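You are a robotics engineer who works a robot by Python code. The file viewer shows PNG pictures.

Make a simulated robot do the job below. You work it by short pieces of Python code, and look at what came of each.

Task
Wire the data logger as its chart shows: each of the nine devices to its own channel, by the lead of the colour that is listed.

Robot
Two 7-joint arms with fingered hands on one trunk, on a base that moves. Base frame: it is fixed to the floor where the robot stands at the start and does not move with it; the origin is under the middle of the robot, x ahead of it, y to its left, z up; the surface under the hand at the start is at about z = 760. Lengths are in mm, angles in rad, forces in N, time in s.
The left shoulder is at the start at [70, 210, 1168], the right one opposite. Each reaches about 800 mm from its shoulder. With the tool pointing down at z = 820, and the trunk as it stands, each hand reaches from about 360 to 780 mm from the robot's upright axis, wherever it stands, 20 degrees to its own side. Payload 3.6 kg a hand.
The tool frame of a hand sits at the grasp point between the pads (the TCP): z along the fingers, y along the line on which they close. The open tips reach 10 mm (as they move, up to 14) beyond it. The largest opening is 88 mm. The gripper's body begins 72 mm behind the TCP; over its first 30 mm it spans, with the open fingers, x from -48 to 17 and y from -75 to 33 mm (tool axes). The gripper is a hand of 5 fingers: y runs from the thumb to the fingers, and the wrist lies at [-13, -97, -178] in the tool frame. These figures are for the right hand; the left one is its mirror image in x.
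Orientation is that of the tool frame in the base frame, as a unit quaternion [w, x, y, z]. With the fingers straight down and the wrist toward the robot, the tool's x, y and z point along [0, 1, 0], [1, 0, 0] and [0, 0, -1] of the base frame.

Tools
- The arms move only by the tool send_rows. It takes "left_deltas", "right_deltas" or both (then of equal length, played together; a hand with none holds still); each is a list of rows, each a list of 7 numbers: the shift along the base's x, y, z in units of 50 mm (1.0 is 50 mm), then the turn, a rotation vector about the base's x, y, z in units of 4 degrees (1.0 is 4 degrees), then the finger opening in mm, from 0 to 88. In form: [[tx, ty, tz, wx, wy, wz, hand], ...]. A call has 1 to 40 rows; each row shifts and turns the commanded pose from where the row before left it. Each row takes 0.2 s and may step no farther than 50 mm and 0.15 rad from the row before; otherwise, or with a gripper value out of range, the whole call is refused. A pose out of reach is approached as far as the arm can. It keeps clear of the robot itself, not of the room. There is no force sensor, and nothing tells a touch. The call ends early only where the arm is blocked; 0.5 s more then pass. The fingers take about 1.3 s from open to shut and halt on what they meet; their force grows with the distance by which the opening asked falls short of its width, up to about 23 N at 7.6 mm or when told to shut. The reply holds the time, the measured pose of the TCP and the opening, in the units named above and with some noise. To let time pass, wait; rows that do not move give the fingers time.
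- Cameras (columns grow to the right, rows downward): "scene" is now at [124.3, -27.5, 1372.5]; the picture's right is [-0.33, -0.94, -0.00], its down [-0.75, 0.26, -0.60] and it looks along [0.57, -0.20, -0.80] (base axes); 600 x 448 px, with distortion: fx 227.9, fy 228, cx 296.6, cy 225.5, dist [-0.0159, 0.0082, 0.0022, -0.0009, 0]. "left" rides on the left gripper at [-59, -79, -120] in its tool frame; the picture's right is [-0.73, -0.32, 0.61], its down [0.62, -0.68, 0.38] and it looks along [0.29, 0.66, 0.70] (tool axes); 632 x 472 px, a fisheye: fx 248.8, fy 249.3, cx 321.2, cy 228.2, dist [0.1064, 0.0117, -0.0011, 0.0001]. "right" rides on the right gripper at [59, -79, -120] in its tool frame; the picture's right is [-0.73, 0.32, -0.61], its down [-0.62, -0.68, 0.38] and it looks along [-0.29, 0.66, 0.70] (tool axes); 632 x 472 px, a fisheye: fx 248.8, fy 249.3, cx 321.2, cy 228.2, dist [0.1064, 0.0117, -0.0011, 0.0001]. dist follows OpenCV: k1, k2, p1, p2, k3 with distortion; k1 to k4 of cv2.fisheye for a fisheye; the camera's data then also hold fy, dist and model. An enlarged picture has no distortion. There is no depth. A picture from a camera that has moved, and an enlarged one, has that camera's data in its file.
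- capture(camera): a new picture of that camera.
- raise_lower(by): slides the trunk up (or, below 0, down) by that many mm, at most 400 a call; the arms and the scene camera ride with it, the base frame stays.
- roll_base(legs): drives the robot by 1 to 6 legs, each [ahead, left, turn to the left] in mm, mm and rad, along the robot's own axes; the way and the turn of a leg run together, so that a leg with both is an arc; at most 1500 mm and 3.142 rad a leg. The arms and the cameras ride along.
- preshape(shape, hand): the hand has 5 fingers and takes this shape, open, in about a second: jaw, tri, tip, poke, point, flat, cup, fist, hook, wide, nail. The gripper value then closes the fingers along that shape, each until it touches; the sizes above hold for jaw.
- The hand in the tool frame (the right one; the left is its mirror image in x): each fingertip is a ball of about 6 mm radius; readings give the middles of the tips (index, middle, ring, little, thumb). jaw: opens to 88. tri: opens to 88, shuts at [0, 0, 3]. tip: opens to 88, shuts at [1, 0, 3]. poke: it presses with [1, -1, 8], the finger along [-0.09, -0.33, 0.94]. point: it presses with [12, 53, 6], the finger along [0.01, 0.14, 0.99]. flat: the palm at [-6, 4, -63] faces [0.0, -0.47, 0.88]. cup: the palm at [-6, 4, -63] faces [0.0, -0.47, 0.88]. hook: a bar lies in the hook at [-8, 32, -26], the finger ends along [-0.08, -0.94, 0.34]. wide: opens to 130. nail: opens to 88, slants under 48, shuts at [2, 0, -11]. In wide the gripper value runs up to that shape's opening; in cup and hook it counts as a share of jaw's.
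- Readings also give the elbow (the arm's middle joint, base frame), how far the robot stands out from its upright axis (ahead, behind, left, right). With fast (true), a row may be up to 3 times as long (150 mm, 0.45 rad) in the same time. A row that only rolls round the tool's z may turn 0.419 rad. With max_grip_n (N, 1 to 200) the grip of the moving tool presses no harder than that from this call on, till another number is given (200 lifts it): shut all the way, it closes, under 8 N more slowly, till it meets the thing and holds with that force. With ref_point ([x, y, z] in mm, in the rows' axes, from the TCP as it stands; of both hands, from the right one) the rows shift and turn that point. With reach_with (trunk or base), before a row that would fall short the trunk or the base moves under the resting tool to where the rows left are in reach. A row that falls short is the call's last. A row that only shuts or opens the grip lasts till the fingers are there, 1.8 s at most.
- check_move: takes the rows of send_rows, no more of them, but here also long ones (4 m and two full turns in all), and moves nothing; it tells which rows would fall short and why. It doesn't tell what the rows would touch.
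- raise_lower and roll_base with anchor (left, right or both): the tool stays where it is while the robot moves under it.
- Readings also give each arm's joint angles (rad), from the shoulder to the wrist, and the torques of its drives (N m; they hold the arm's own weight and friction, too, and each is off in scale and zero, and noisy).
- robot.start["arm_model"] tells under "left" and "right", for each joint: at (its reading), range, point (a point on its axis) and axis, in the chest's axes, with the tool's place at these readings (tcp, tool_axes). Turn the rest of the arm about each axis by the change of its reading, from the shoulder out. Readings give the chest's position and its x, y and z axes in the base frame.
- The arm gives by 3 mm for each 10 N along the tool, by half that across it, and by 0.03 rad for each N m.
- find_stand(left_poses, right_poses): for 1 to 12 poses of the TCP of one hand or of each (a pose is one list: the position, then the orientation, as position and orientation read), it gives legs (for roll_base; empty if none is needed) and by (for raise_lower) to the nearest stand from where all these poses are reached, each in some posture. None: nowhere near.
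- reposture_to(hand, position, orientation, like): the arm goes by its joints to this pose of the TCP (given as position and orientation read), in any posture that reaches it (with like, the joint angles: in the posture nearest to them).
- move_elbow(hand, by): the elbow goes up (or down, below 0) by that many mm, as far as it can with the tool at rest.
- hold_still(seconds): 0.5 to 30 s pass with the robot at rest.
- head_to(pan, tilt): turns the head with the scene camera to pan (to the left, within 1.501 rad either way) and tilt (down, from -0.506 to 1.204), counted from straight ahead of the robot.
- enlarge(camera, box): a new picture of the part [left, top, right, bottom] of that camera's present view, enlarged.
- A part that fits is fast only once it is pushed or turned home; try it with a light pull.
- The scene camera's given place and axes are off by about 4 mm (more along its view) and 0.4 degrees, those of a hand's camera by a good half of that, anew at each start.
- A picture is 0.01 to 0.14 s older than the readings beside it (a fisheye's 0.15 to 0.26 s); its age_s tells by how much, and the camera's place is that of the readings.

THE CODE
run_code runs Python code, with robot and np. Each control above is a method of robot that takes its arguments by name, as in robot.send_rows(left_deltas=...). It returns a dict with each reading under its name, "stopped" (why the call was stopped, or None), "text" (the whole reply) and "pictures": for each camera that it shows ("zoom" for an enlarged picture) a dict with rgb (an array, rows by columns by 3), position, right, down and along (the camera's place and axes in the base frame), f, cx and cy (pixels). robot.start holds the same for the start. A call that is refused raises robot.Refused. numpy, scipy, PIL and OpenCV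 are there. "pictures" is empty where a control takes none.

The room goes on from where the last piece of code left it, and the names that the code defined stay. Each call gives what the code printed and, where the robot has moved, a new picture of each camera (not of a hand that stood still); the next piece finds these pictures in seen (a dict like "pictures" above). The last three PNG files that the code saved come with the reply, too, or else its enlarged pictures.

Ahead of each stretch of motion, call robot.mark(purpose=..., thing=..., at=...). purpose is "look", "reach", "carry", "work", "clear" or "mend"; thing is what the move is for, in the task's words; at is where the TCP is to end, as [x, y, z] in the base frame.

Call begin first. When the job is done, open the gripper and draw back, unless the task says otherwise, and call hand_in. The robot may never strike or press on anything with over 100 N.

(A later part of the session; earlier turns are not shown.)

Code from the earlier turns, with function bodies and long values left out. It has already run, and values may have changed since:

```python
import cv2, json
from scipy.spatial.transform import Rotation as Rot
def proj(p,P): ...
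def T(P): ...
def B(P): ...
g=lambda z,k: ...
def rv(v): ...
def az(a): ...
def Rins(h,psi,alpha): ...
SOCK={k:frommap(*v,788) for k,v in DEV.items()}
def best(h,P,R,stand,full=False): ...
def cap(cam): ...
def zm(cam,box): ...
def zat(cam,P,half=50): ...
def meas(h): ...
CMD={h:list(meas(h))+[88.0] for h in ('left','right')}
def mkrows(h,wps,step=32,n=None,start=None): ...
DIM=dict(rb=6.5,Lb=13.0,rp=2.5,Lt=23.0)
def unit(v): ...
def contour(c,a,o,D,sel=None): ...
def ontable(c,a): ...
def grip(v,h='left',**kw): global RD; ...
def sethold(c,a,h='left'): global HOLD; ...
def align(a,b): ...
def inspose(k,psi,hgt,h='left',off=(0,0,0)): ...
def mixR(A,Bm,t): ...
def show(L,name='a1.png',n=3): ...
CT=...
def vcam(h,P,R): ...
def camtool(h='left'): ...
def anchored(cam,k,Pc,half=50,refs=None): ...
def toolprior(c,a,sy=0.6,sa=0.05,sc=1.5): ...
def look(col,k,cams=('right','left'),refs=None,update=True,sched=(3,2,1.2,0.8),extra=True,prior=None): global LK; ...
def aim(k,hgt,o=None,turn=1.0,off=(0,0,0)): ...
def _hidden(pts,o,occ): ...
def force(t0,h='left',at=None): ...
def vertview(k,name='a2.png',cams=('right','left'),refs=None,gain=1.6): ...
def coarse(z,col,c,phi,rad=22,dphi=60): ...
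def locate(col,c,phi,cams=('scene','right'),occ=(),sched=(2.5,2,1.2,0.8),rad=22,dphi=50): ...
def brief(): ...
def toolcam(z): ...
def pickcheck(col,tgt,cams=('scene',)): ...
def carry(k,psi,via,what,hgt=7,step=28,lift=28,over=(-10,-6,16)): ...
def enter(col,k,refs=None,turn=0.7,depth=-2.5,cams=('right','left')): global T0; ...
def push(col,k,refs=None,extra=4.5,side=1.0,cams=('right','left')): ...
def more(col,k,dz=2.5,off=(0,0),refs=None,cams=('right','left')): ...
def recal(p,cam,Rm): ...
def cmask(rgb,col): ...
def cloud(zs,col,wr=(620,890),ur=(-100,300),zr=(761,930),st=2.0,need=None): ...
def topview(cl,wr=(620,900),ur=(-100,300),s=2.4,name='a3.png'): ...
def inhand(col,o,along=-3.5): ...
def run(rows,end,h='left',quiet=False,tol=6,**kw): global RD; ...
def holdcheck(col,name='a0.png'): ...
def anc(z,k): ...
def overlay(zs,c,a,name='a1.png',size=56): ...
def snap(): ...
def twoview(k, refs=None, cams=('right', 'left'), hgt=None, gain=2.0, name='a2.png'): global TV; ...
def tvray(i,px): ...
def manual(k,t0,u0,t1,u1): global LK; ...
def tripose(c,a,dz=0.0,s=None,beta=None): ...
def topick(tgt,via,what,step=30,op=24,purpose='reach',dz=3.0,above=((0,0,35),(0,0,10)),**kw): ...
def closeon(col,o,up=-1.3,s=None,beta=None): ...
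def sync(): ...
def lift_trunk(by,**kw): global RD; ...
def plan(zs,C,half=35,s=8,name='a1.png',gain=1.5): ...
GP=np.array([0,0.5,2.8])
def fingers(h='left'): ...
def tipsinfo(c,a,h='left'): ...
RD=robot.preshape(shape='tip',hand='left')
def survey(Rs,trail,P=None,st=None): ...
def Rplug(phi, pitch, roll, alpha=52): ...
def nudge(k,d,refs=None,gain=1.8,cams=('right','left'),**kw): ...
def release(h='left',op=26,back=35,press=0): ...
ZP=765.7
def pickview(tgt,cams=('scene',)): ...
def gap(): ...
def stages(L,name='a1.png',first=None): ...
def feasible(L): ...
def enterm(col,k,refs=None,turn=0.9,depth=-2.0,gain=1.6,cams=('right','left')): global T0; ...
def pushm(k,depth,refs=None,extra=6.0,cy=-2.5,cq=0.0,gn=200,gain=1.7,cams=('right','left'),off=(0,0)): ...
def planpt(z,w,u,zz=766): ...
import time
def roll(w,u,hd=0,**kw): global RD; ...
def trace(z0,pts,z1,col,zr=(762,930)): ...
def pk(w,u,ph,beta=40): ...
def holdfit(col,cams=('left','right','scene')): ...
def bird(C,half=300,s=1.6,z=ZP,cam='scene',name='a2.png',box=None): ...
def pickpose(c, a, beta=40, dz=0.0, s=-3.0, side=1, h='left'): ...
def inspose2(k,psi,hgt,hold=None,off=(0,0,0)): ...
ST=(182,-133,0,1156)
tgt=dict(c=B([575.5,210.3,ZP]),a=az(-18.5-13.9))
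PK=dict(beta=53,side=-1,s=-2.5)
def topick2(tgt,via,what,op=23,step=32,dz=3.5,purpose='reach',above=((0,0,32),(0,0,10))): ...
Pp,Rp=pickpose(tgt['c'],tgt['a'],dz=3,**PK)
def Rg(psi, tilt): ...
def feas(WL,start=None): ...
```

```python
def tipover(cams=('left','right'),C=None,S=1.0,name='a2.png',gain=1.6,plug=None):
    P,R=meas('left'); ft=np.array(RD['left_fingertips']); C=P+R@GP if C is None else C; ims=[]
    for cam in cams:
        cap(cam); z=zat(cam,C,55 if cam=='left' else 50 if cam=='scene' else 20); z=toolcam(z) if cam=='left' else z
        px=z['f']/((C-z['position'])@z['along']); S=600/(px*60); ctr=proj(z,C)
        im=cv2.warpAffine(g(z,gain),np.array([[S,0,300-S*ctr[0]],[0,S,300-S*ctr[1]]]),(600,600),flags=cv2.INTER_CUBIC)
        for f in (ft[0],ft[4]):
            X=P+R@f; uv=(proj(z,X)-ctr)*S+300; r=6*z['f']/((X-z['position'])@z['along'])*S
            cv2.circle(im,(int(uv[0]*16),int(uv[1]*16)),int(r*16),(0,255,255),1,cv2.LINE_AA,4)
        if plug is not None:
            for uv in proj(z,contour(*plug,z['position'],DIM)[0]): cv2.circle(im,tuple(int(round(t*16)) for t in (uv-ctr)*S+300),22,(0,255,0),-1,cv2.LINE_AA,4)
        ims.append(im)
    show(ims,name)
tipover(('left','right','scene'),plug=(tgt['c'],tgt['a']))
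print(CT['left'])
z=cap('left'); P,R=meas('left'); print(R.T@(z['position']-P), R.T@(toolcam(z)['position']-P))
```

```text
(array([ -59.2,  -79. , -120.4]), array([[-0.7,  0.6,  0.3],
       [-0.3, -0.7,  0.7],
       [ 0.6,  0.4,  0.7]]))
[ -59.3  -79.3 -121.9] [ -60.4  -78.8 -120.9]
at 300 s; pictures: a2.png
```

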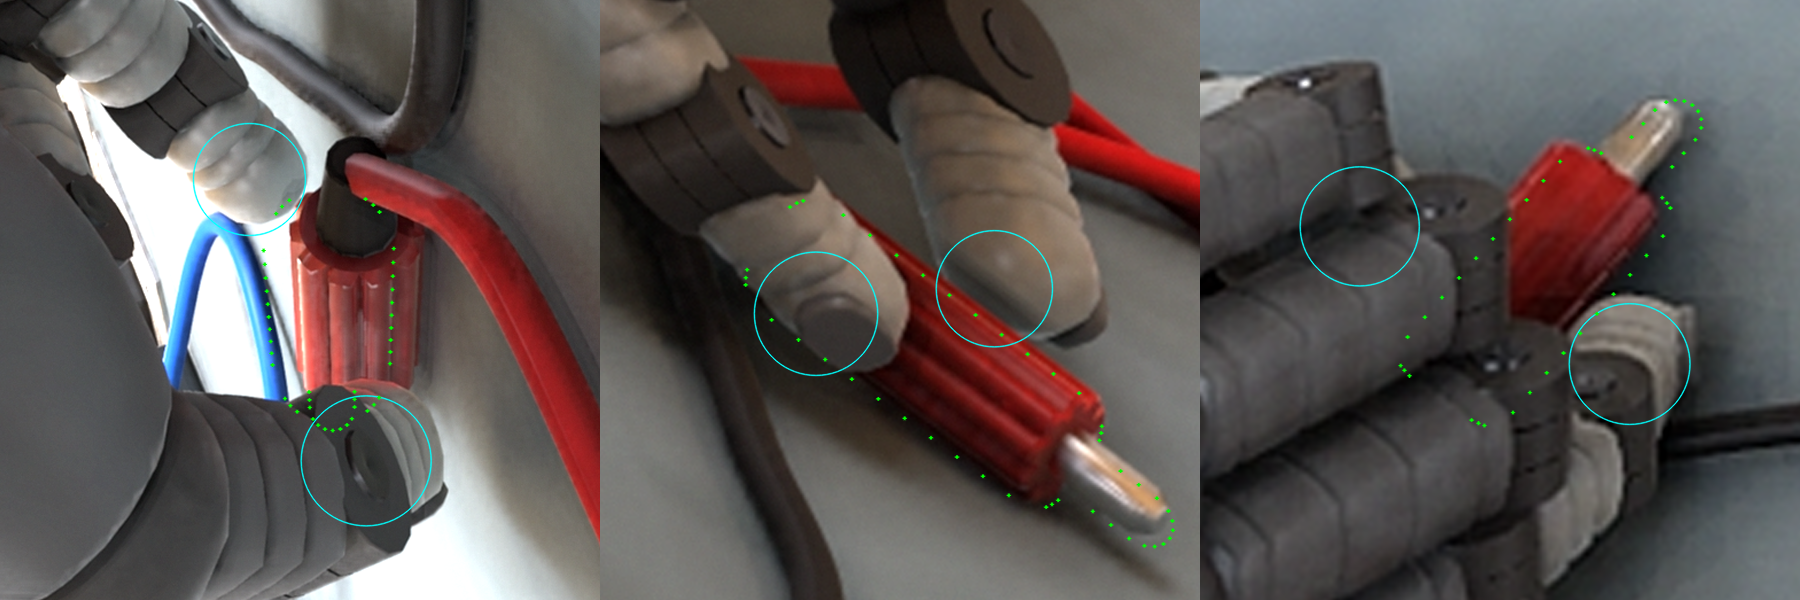

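```python
def tipsz():
    P,R=meas('left'); ft=np.array(RD['left_fingertips']); return 'TCPz %.1f cmd %.1f idx %.1f thb %.1f  %s %s'%(P[2],CMD['left'][0][2],(P+R@ft[0])[2],(P+R@ft[4])[2],ft[0].tolist(),ft[4].tolist())
def snap2(box=(275,215,385,325)):
    time.sleep(0.25); cap('left'); z=zm('left',list(box)); return g(z,1.6)[90:590,90:590]
tgt=dict(c=B([575.3,211.3,ZP]),a=az(-18.5-13.9))
t0=RD['left_joint torques']; S=[snap2()]; print(tipsz())
P,R=meas('left'); Pn,Rn=pickpose(tgt['c'],tgt['a'],dz=0,**PK); Pc=CMD['left'][0]+Pn-P; Pc[2]=Pn[2]
for dz in (-0.5,-3,-5.5):
    rows,e=mkrows('left',[(Pc+[0,0,dz],None,22)],3.5); run(rows,e,quiet=True,tol=8); print(dz,tipsz(),force(t0)[0]); S.append(snap2())
    if force(t0)[0][2]<-5: break
show(S,'a1.png',4)
```

```text
TCPz 770.5 cmd 770.9 idx 768.6 thb 769.1  [0.1, 16.7, 3.3] [0.2, -17.7, 2.5]
-0.5 TCPz 768.0 cmd 766.9 idx 766.1 thb 766.6  [0.1, 16.7, 3.3] [0.2, -17.7, 2.5] [-0.8  0.9 -0.1]
-3 TCPz 767.5 cmd 764.4 idx 765.6 thb 766.7  [0.1, 16.7, 3.3] [0.9, -18.5, 2.6] [-1.   0.2 -6.7]
at 302 s; pictures: scene, left, a1.png
```

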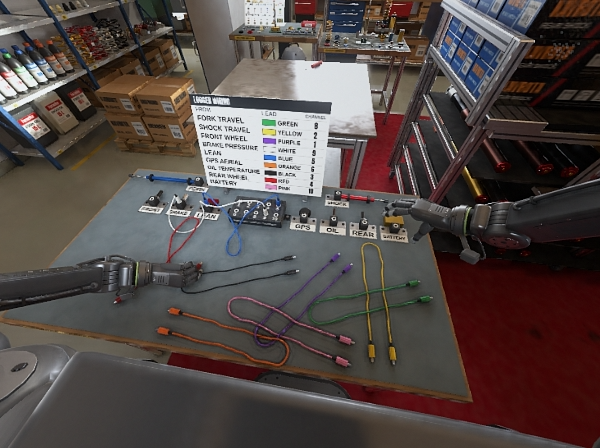

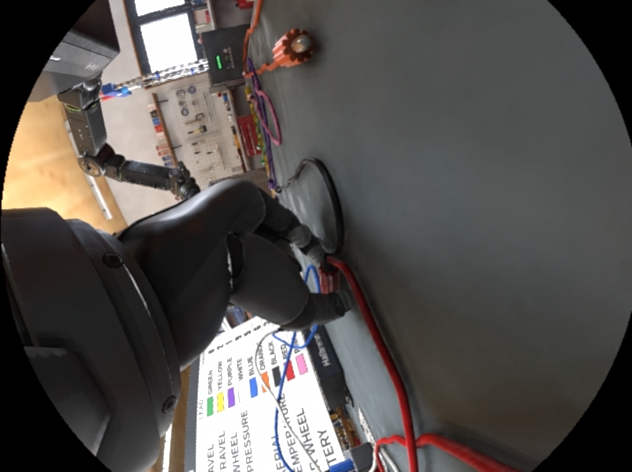

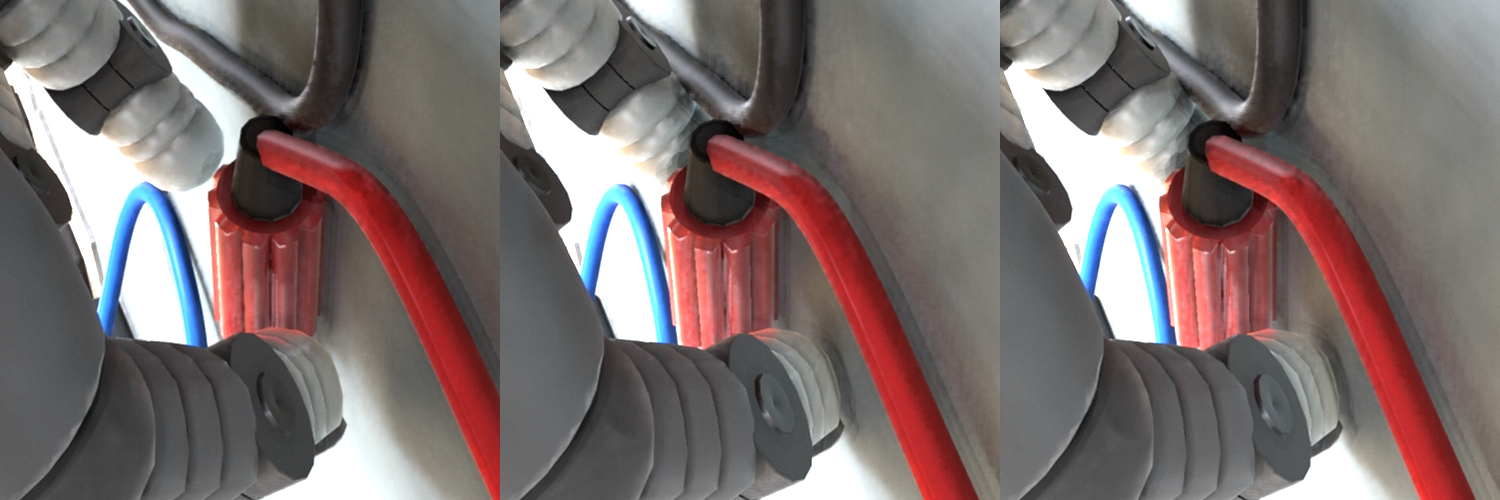

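```python
P0,R0,_=CMD['left']; S=[]
run([[0,0,0,0,0,0,0.]]*2,(P0,R0,0.),max_grip_n=6,quiet=True,tol=8); print(tipsz(),force(t0)[0],gap()); S.append(snap2())
run([[0,0,0,0,0,0,0.]]*2,(P0,R0,0.),max_grip_n=15,quiet=True,tol=8); print(tipsz(),force(t0)[0],gap()); S.append(snap2())
show(S,'a1.png',4); tipover(('left','right'))
```

```text
TCPz 768.3 cmd 764.4 idx 766.2 thb 768.2  [0.9, 13.3, 4.9] [1.4, -9.4, 2.0] [  2.6   2.3 -11.1] 22.700000000000003
TCPz 769.2 cmd 764.4 idx 766.2 thb 768.9  [-0.2, 11.8, 4.9] [0.9, -7.3, 1.7] [  2.    3.9 -10.9] 19.1
at 304 s; pictures: scene, left, a1.png, a2.png
```

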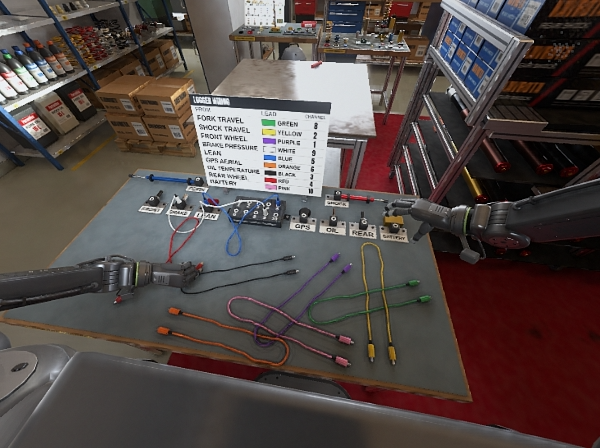

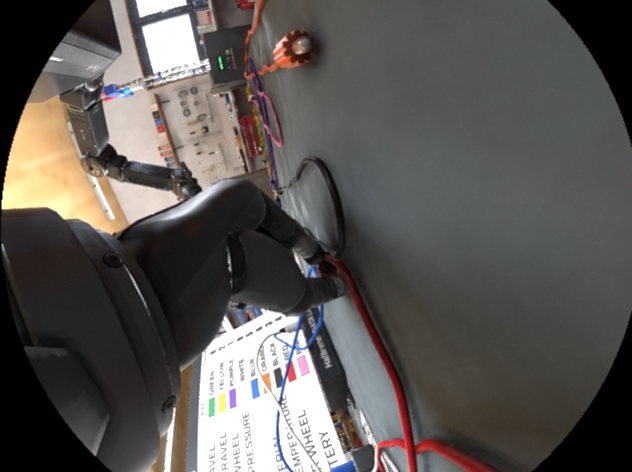

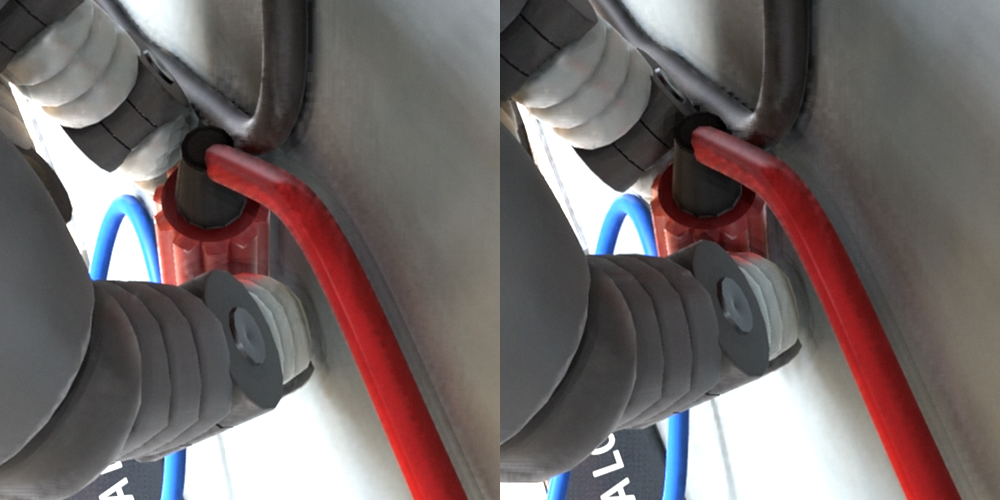

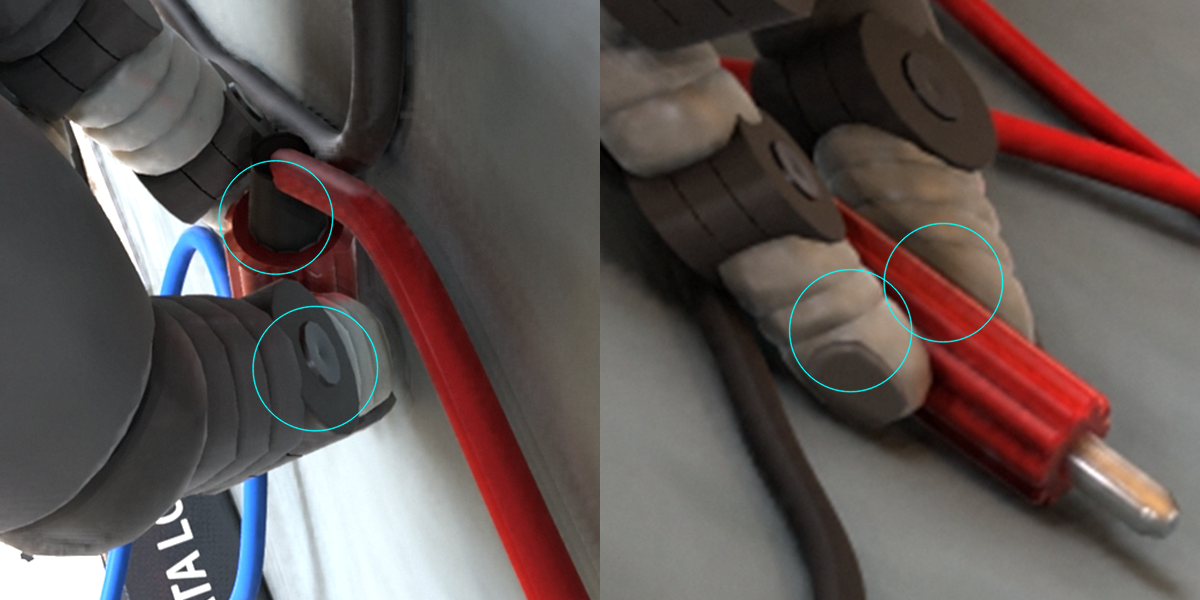

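```python
robot.mark(purpose='carry',thing='red plug to channel 4',at=[float(x) for x in SOCK[4]+[0,0,30]])
rows,e=mkrows('left',[(P0+[0,0,22],R0)],8); run(rows,e,quiet=True); print(tipsz(),gap()); s=snap2()
HOLD=(np.array([2.,1.5,5.5]),unit(np.array([np.cos(np.radians(53)),0,np.sin(np.radians(53))])))
o=holdfit('red',('left','right')); 
def offset():
    ft=np.array(RD['left_fingertips']); m=(ft[0]+ft[4])/2; c,a=HOLD; y=unit(ft[0]-ft[4]); d=unit(np.cross(y,a)); d*=np.sign(d[2]); print('offset out %.1f  along %.1f  y %.1f gap %.1f'%((c-m)@d,(m-c)@a,(c-m)@y,gap()))
offset(); tipover(('left','right'),plug=(o['c'],o['a']))
```

```text
TCPz 786.3 cmd 786.4 idx 783.4 thb 785.1  [0.5, 10.5, 5.4] [1.4, -10.0, 3.8] 20.5
hold c [2.5 2.7 7.7] a [63.4 -2.6 77.3] alpha -39.4
38 0.87
offset out 0.5  along -3.3  y 2.6 gap 20.5
at 305 s; pictures: scene, left, a1.png, a2.png
```

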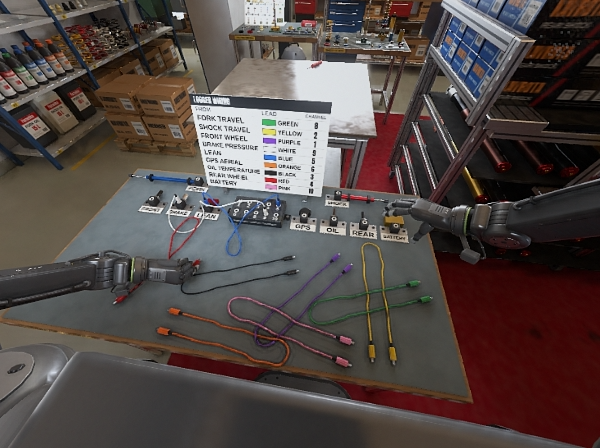

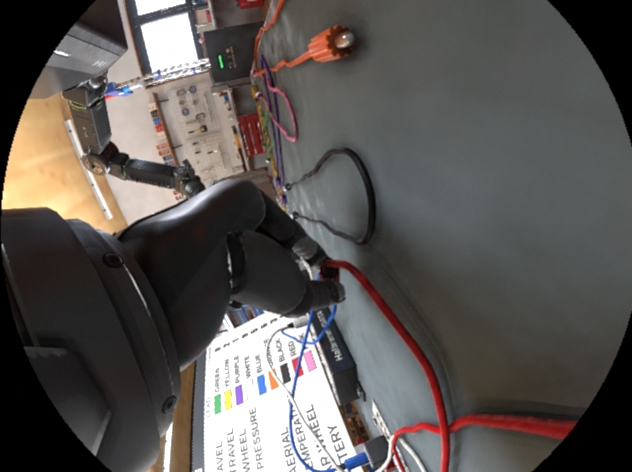

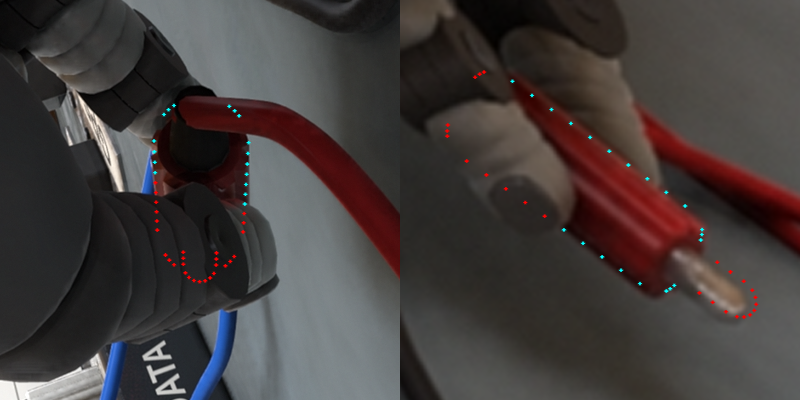

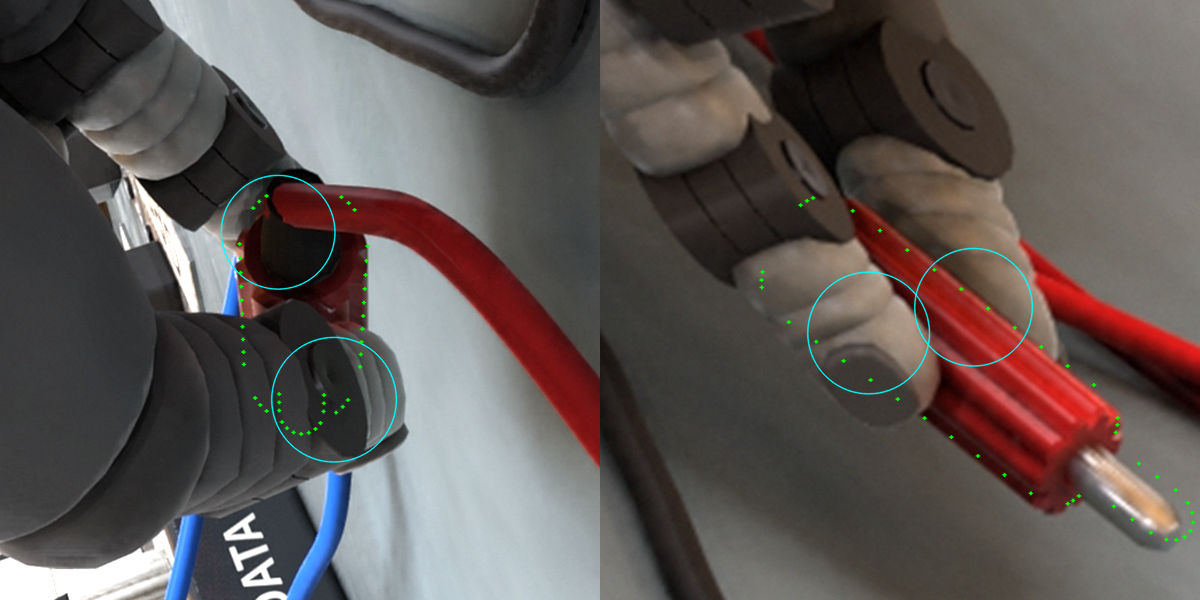

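```python
HOLD=(np.array([2.5,1.2,7.7]),unit(np.array([0.635,0.0,0.773])))
Pi,Ri=inspose2(4,10,9); P0,R0,_=CMD['left']; print(T(Pi))
WL=[(B([600,195,845]),mixR(R0,Ri,0.1)),(B([690,135,905]),mixR(R0,Ri,0.5)),(B([790,75,915]),mixR(R0,Ri,0.9)),(Pi+B([1,1,45]),Ri)]
print(feas(WL+[(Pi,Ri)]))
if feas(WL+[(Pi,Ri)])[0]:
    rows,e=mkrows('left',WL,26); run(rows,e); print(tipsz(),gap()); time.sleep(0.3)
    o=holdfit('red',('left','right','scene')); offset()
    cap('scene');cap('right'); C=SOCK[4]+[0,0,35]; show([g(zat('right',C,28),1.5),g(zat('scene',C,50),1.5)],'a2.png')
```

```text
[830.1  53.9 833.1]
(True, 'every row is in reach')
left T [830.8  55.7 877.5] err(T) [-0.2  0.8 -0.6] rot [ 0.7 -3.8 -1.2] grip 0.0 q [1.76, 0.72, -2.4, 1.45, 0.14, -0.04, 2.68] t 311.7 chest z 1157.9 
TCPz 877.5 cmd 878.1 idx 875.0 thb 873.4  [-1.5, 8.9, 4.5] [3.0, -10.3, 2.8] 19.200000000000003
hold c [ 2.7 -0.2  5.8] a [60.3 10.2 79.1] alpha -37.3
60 1.0
offset out -0.3  along -2.9  y 0.2 gap 19.2
at 312 s; pictures: scene, left, a1.png, a2.png
```

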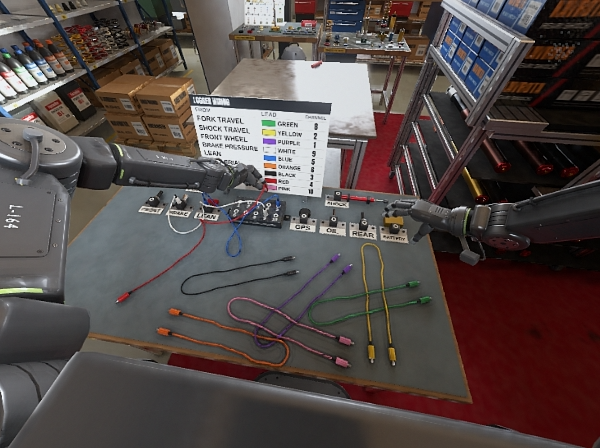

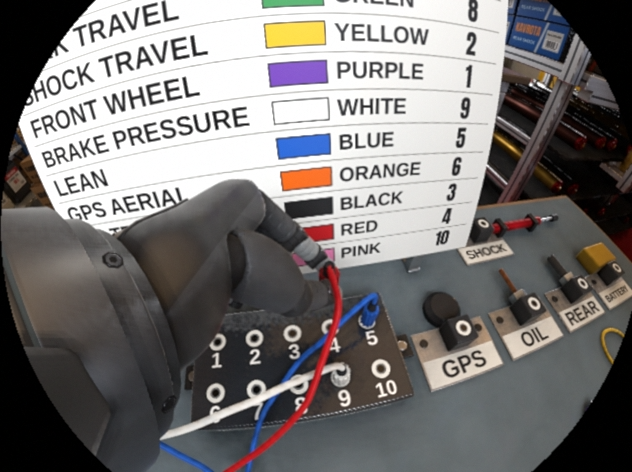

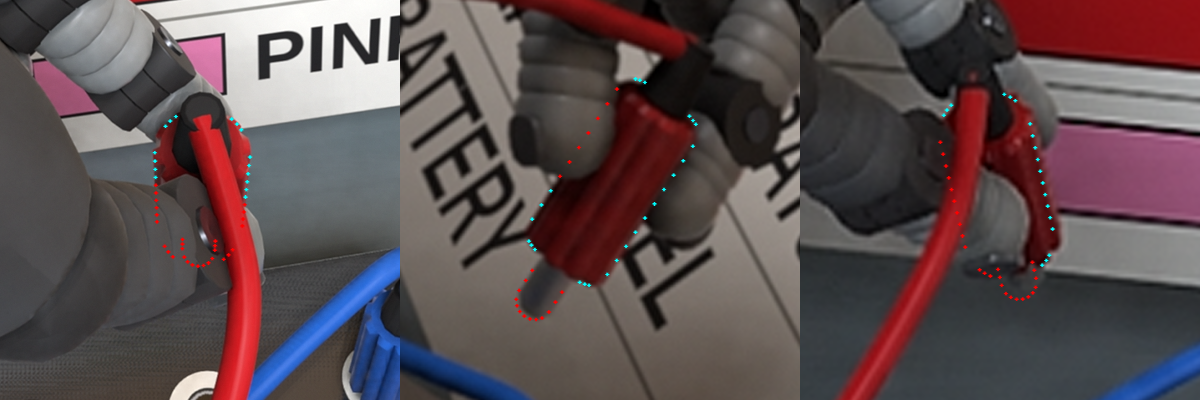

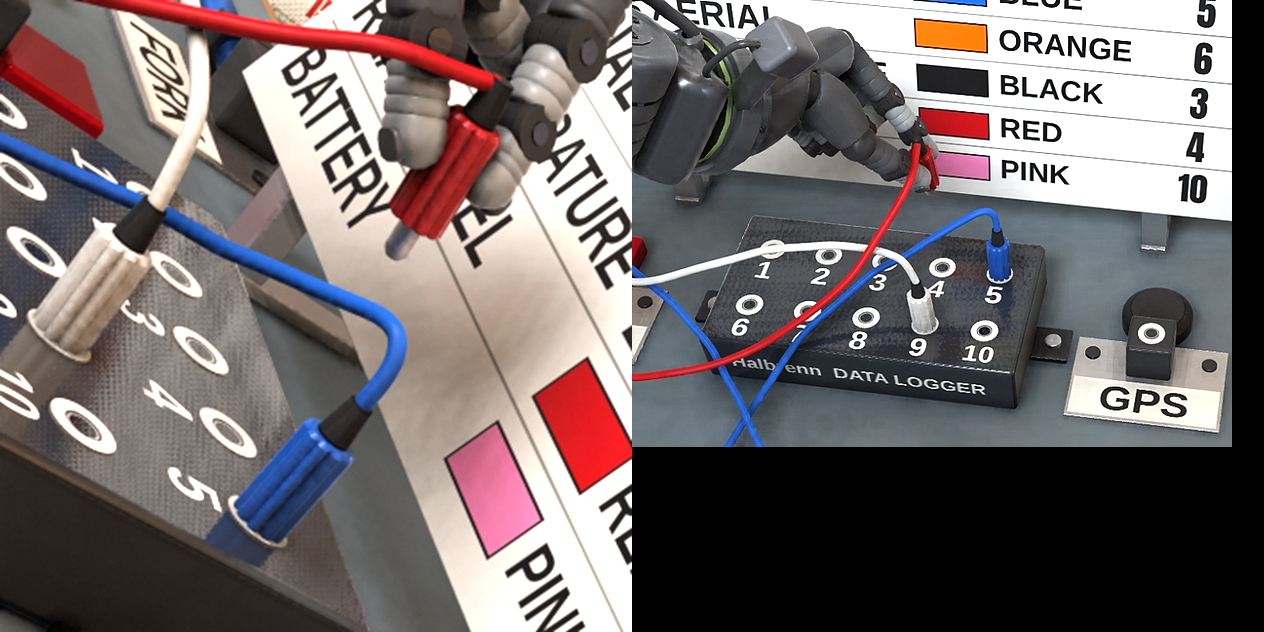

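```python
Pi,Ri=inspose2(4,10,7); P0,R0,_=CMD['left']
WL=[(Pi+B([1.5,0,22]),Ri),(Pi+B([0,-0.5,0]),Ri)]
print(feas(WL))
rows,e=mkrows('left',WL,9); run(rows,e); print(tipsz(),gap()); time.sleep(0.4)
o=look('red',4,cams=('right','left','scene'),refs=[10,3,8,'GPS'],prior=lambda c,a:toolprior(c,a,sa=0.12,sc=2.0)); offset()
twoview(4,refs=[10,3,8,'GPS'],cams=('right','scene'),gain=1.5)
```

```text
(True, 'every row is in reach')
left T [831.3  53.9 828.6] err(T) [-1.   1.7 -1.1] rot [ 6.1 -2.4 -2. ] grip 0.0 q [1.69, 0.6, -2.48, 1.29, 0.21, 0.05, 2.71] t 314.3 chest z 1157.9 
TCPz 828.6 cmd 829.7 idx 824.8 thb 825.6  [-2.4, 9.0, 5.4] [3.0, -10.3, 2.8] 19.3
right ring (4, array([ 1.7, -1.2, -0.7]), np.float64(7.71)); left ring (10, array([-0.8,  1. , -0.4]), np.float64(7.66)); scene ring (4, array([-0. , -0.2, -0.1]), np.float64(7.65)); 
hold c [1.1 1.9 7. ] a [54.8 16.2 82.1] alpha -33.7
tip-sock [ 3.  -1.3  5.8] tilt% [ 7.1 -4.4] n 58 0.95
offset out 0.3  along -3.2  y 2.6 gap 19.3
right (4, array([ 1.5, -1.1, -0.7])) scene (4, array([ 0. , -0.3, -0.1]))
at 314 s; pictures: scene, left, a1.png, a2.png
```

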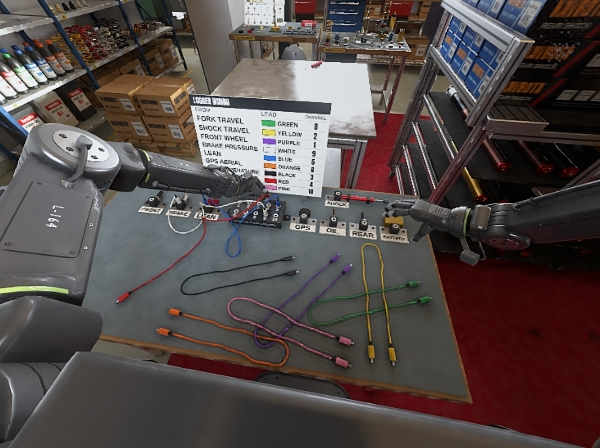

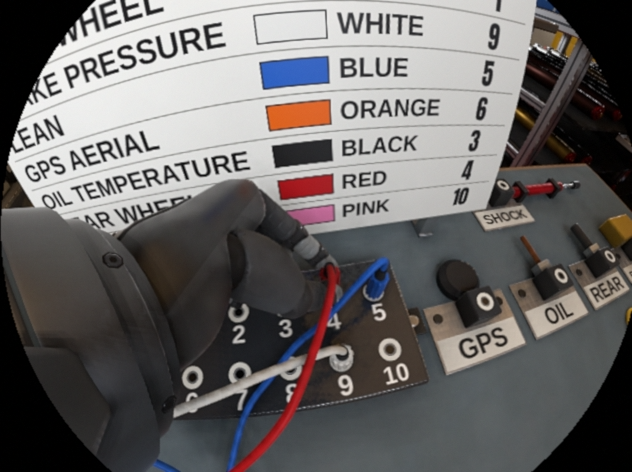

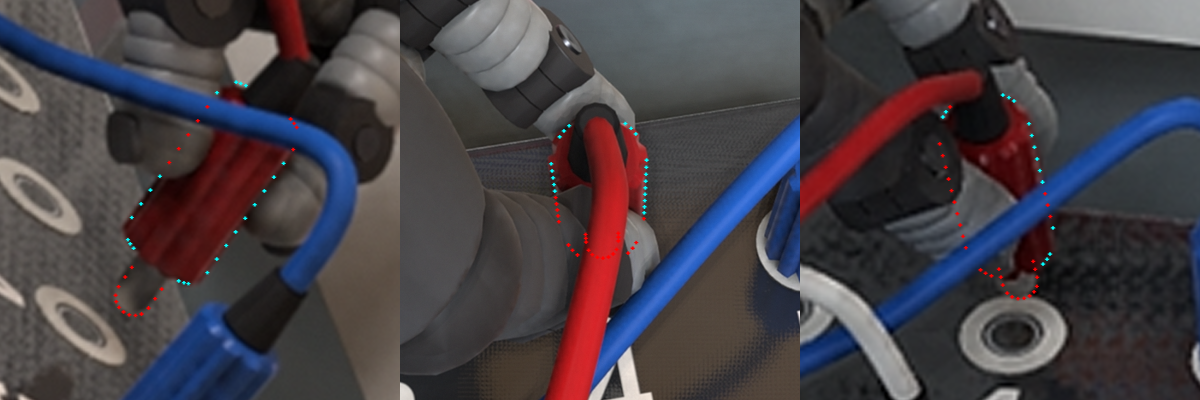

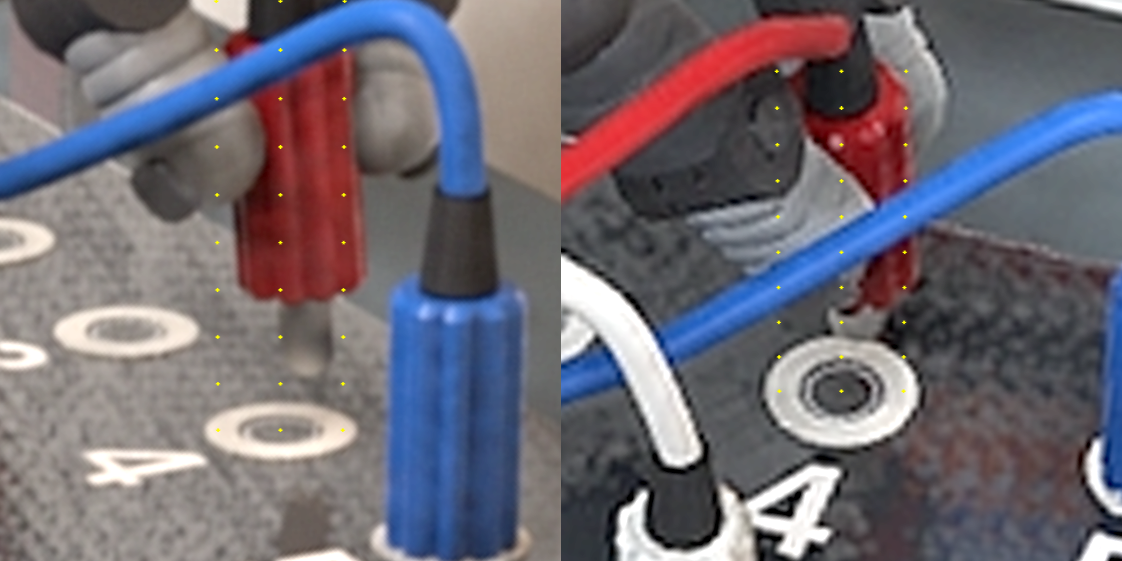

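```python
LK['tip']=SOCK[4]+B([2.7,-0.8,5.8]); LK['a']=unit(B([0.065,-0.035,-1]))
T0=RD['left_joint torques']; Pn,Rn=aim(4,-2.5,turn=0.9); robot.mark(purpose='work',thing='red plug into channel 4',at=[float(x) for x in Pn-[0,0,7]])
rows,end=mkrows('left',[(Pn+[0,0,6],Rn)],2.5); rows2,end=mkrows('left',[(Pn,Rn)],3,start=end); run(rows+rows2,end); print(force(T0)[0],tipsz()); time.sleep(0.4)
LP=lambda c,a:toolprior(c,a,sa=0.12,sc=2.0)
o=look('red',4,cams=('right','left','scene'),refs=[10,3,8,'GPS'],prior=LP); offset()
twoview(4,refs=[10,3,8,'GPS'],cams=('right','scene'),gain=1.5)
```

```text
left T [831.   54.1 822.6] err(T) [-0.3  2.1  1. ] rot [-2.2 -1.1 -1.8] grip 0.0 q [1.71, 0.53, -2.56, 1.25, 0.12, 0.1, 2.89] t 317.2 chest z 1157.9 
[ 1.3 -0.4 -2.5] TCPz 822.6 cmd 821.6 idx 818.8 thb 819.8  [-2.1, 8.2, 4.6] [3.3, -11.2, 3.2]
right ring (4, array([ 1.7, -1.2, -0.7]), np.float64(7.68)); left ring (10, array([ 1.1,  0.6, -0.1]), np.float64(7.65)); scene ring (4, array([-0. , -0.2, -0.1]), np.float64(7.64)); 
hold c [2.3 1.8 7.9] a [60.7 17.6 77.5] alpha -38.1
tip-sock [ 0.6  1.7 -1.8] tilt% [1.4 5.5] n 60 0.97
offset out 0.5  along -4.7  y 3.0 gap 19.4
right (4, array([ 1.7, -1.3, -0.7])) scene (4, array([ 0. , -0.3, -0.1]))
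at 317 s; pictures: scene, left, a1.png, a2.png
```

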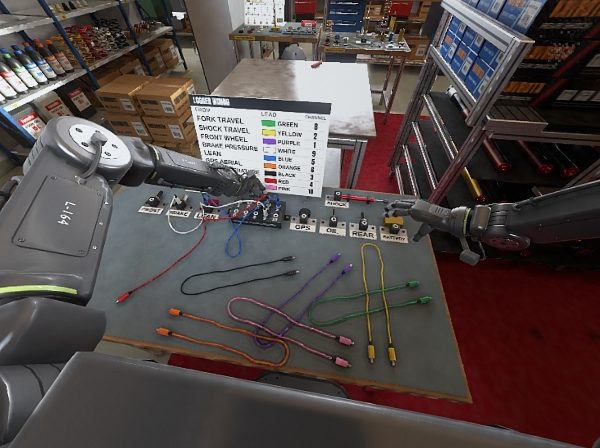

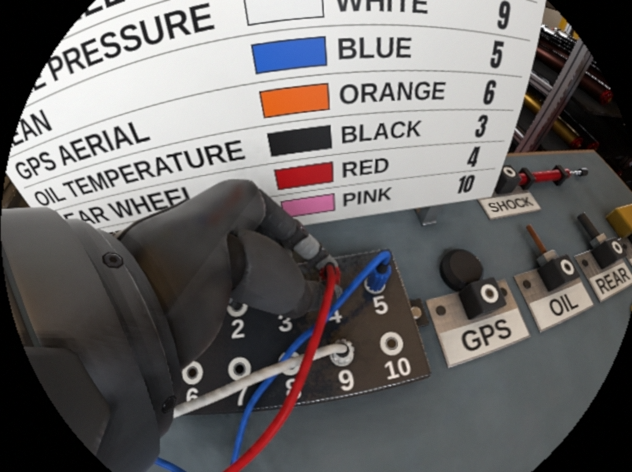

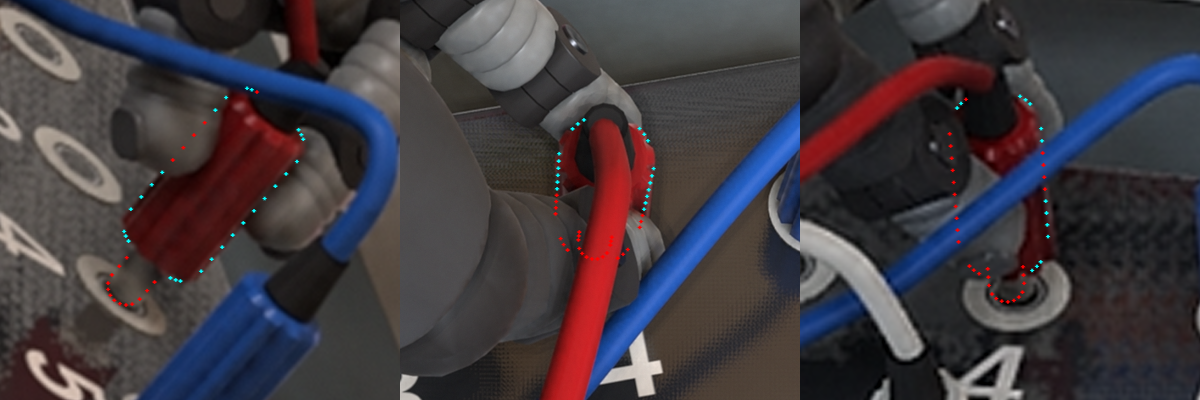

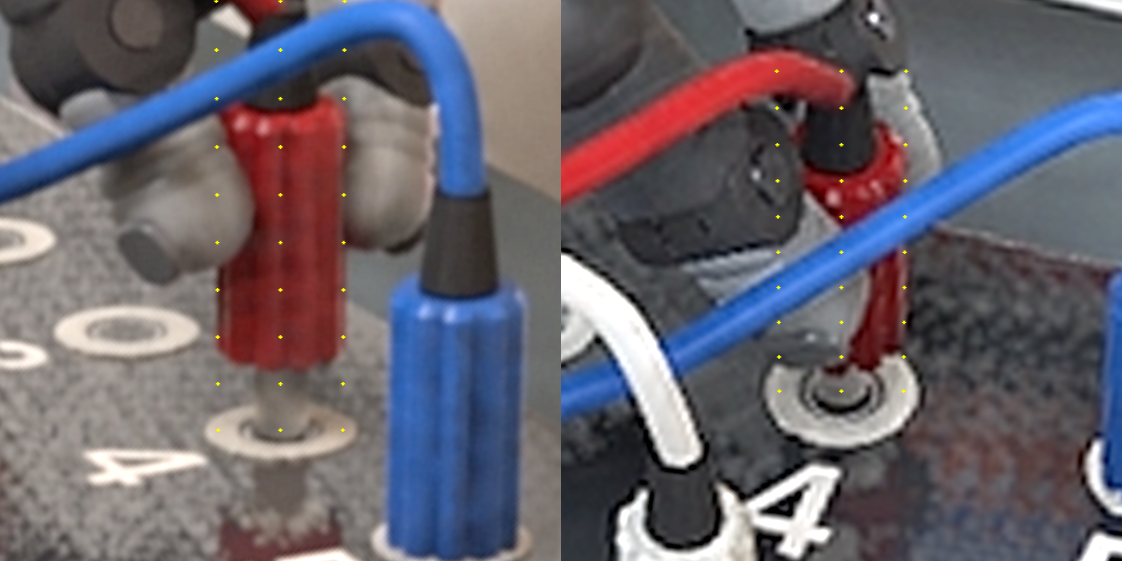

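```python
P0,R0,_=CMD['left']; print(feas([(P0+[0,0,-14],R0)]))
pushm(4,1.8,refs=[10,3,8,'GPS'],extra=5.0,cy=-1.5,gn=15,gain=1.5,cams=('right','scene'))
```

```text
(True, 'every row is in reach')
left T [830.7  53.  815.5] err(T) [0.8 1.2 6.7] rot [-8.  -3.2  0.9] grip 0.0 q [1.68, 0.54, -2.54, 1.23, 0.12, 0.1, 2.87] t 318.9 chest z 1156.7 
F [ -2.8   0.8 -13.6] [-2.0, 6.2, 3.7] [3.2, -12.4, 4.0]
right (10, array([ 1.2, -1.1, -1.2])) scene (10, array([-0. , -0.3, -0.1]))
at 319 s; pictures: scene, left, a2.png
```

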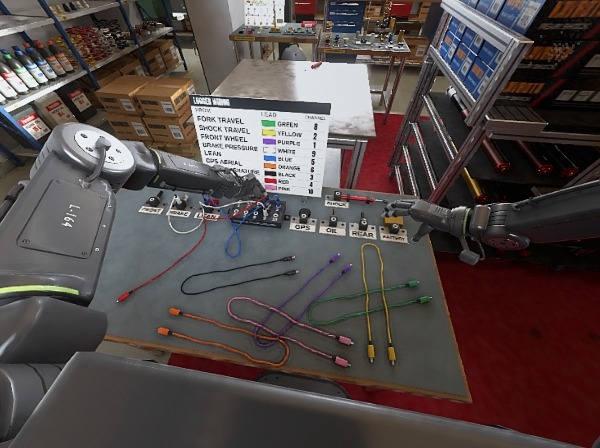

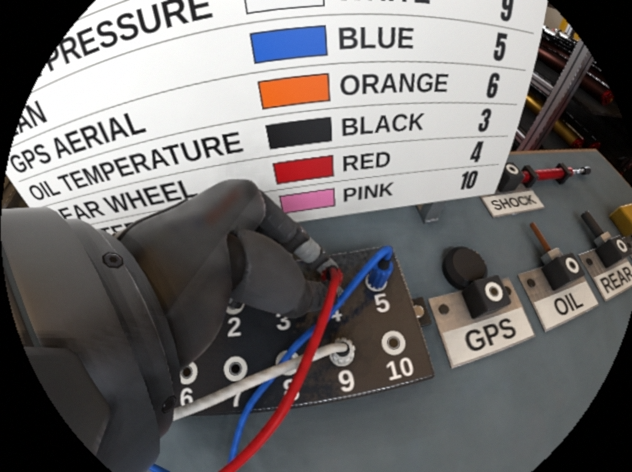

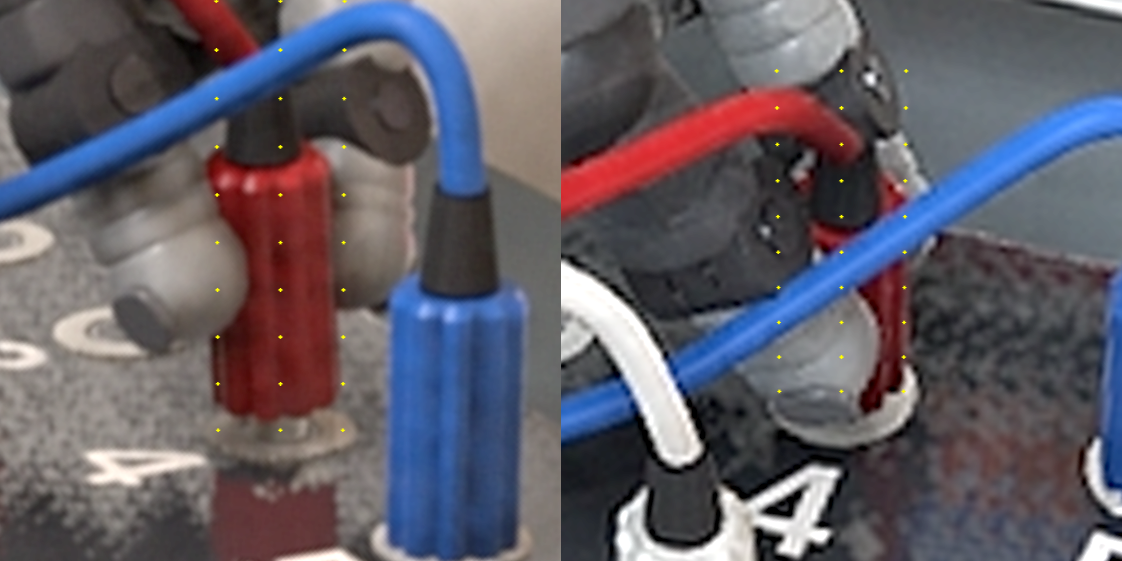

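```python
nudge(4,[2.2,0,-2.5],refs=[10,3,8,'GPS'],gain=1.5,cams=('right','scene'),max_grip_n=15)
```

```text
left T [832.1  52.1 812.1] err(T) [0.1 0.4 5.8] rot [-5.  -3.8 -0.7] grip 0.0 q [1.67, 0.53, -2.53, 1.21, 0.12, 0.11, 2.87] t 319.6 chest z 1156.6 
F [  0.8  -0.5 -12.8] [-2.0, 6.2, 3.7] [3.2, -12.4, 4.0]
right (10, array([ 1.5, -1.4, -1.5])) scene (10, array([ 0. , -0.2, -0.1]))
at 320 s; pictures: scene, left, a2.png
```

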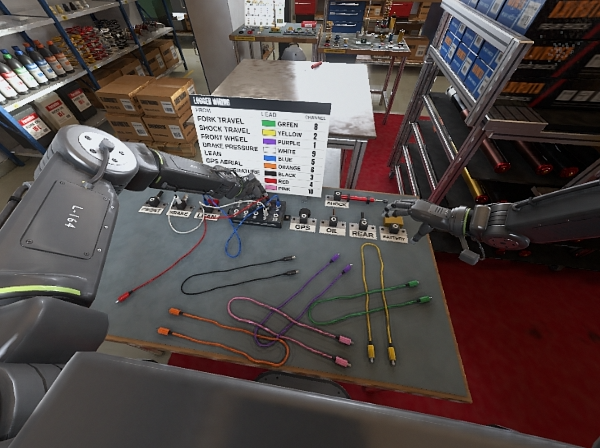

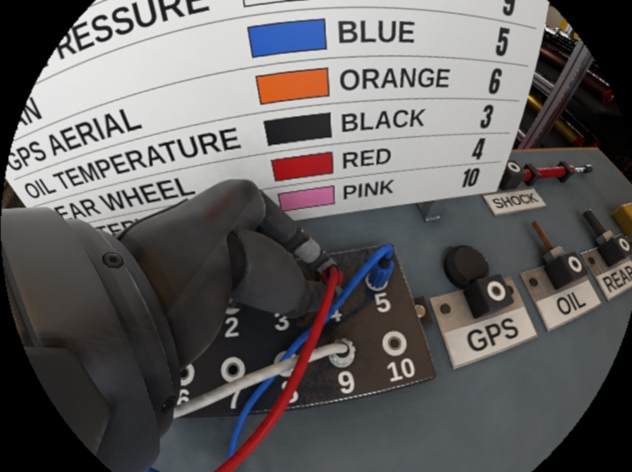

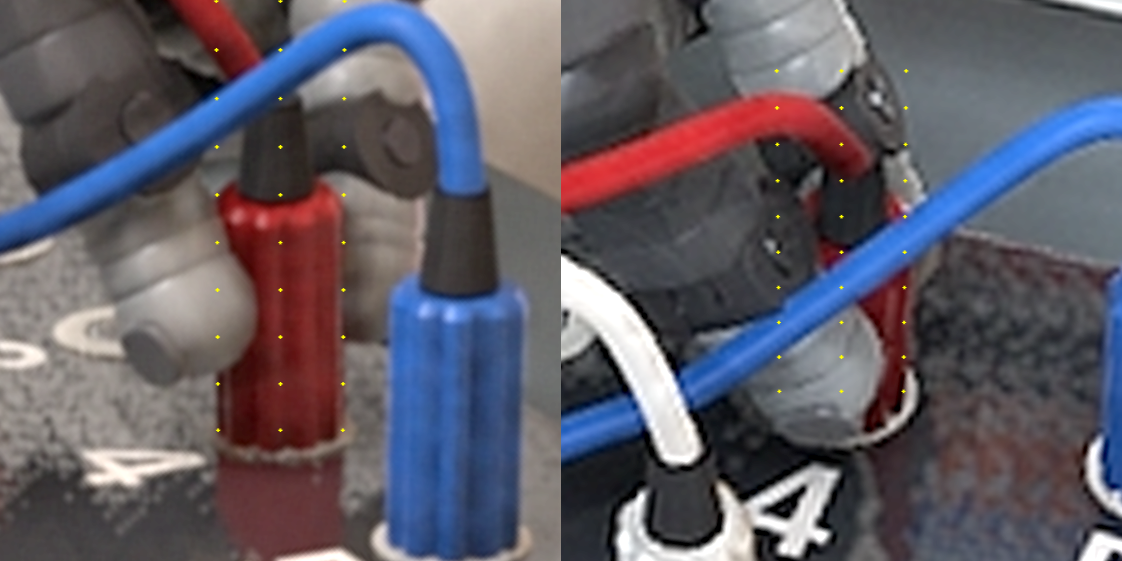

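```python
bird((600,230),half=250,s=1.6,name='a2.png')
def reachrow(w,u,ph,h='left',sides=((1,40),(-1,52)),czs=(1155,1230),us=(-360,-280,-200,-130,-40,60,160,260,360,460)):
    for side,b in sides:
        P,R=pickpose(B([w,u,ZP]),az(ph-13.9),b,side=side,h=h)
        for cz in czs: print('  %s side %2d cz %d'%(h,side,cz),' '.join('%5.2f'%max(best(h,P,R,(183,u0,0,cz))[0],-1) for u0 in us))
print('u0                    ',' '.join('%5d'%u for u in (-360,-280,-200,-130,-40,60,160,260,360,460)))
for nm,x in dict(red2=(470,375,142),black=(647,-47,-72),pink=(445,-222,-102),purple=(669,-188,-39),green=(619,-409,-68),yellow=(430,-283,181),orange=(449,217,86)).items():
    print(nm); reachrow(*x)
```

```text
u0                      -360  -280  -200  -130   -40    60   160   260   360   460
red2
  left side  1 cz 1155 -1.00 -1.00 -0.15  0.02  0.09  0.09  0.14  0.21  0.24  0.17
  left side  1 cz 1230 -1.00 -1.00 -1.00 -0.07  0.06  0.09  0.17  0.22  0.20  0.06
  left side -1 cz 1155  0.62  0.41  0.27  0.12 -0.06 -0.16 -0.09 -0.09 -0.23 -0.50
  left side -1 cz 1230  0.61  0.51  0.30  0.14 -0.04 -0.13 -0.12 -0.15 -0.26 -1.00
black
  left side  1 cz 1155  0.70  0.56  0.50  0.50  0.40  0.29  0.28 -0.02 -1.00 -1.00
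  left side  1 cz 1230  0.94  0.81  0.74  0.74  0.65  0.52  0.28 -0.59 -1.00 -1.00
  left side -1 cz 1155 -0.23  0.03  0.22  0.35  0.47  0.53  0.29 -1.00 -1.00 -1.00
  left side -1 cz 1230 -1.00 -0.11  0.13  0.27  0.38  0.39 -1.00 -1.00 -1.00 -1.00
pink
  left side  1 cz 1155  0.20  0.16  0.14  0.14  0.14  0.14 -0.11 -1.00 -1.00 -1.00
  left side  1 cz 1230  0.46  0.43  0.48  0.54  0.52  0.13 -0.39 -1.00 -1.00 -1.00
  left side -1 cz 1155  0.30  0.39  0.49  0.53  0.44  0.11 -1.00 -1.00 -1.00 -1.00
  left side -1 cz 1230  0.32  0.41  0.44  0.47  0.37 -0.28 -1.00 -1.00 -1.00 -1.00
purple
  left side  1 cz 1155  0.22  0.05  0.02  0.06  0.01 -0.16 -1.00 -1.00 -1.00 -1.00
  left side  1 cz 1230  0.52  0.42  0.29  0.09  0.06 -1.00 -1.00 -1.00 -1.00 -1.00
  left side -1 cz 1155  0.74  0.89  0.91  0.92  0.66  0.34 -1.00 -1.00 -1.00 -1.00
  left side -1 cz 1230  0.68  0.85  0.96  0.81  0.56  0.18 -1.00 -1.00 -1.00 -1.00
green
  left side  1 cz 1155  0.22  0.15  0.14  0.09 -1.00 -1.00 -1.00 -1.00 -1.00 -1.00
  left side  1 cz 1230  0.51  0.36  0.25 -0.06 -1.00 -1.00 -1.00 -1.00 -1.00 -1.00
  left side -1 cz 1155  0.66  0.65  0.41  0.12 -1.00 -1.00 -1.00 -1.00 -1.00 -1.00
  left side -1 cz 1230  0.59  0.54  0.24 -1.00 -1.00 -1.00 -1.00 -1.00 -1.00 -1.00
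yellow
  left side  1 cz 1155  0.58  0.67  0.69  0.53  0.23 -1.00 -1.00 -1.00 -1.00 -1.00
  left side  1 cz 1230  0.59  0.66  0.65  0.46  0.11 -1.00 -1.00 -1.00 -1.00 -1.00
  left side -1 cz 1155 -0.03 -0.11 -0.31 -1.00 -1.00 -1.00 -1.00 -1.00 -1.00 -1.00
  left side -1 cz 1230 -0.07 -0.18 -1.00 -1.00 -1.00 -1.00 -1.00 -1.00 -1.00 -1.00
orange
  left side  1 cz 1155  0.31  0.15  0.00 -0.03  0.03  0.06  0.04 -0.17 -1.00 -1.00
  left side  1 cz 1230  0.33  0.17  0.03  0.03  0.04  0.06  0.00 -0.23 -1.00 -1.00
  left side -1 cz 1155  0.42  0.30  0.18  0.14 -0.41 -0.41 -0.41 -0.37 -0.51 -1.00
  left side -1 cz 1230  0.57  0.48  0.41  0.43  0.19 -0.03 -0.25 -0.35 -0.83 -1.00
at 320 s; pictures: a2.png
```

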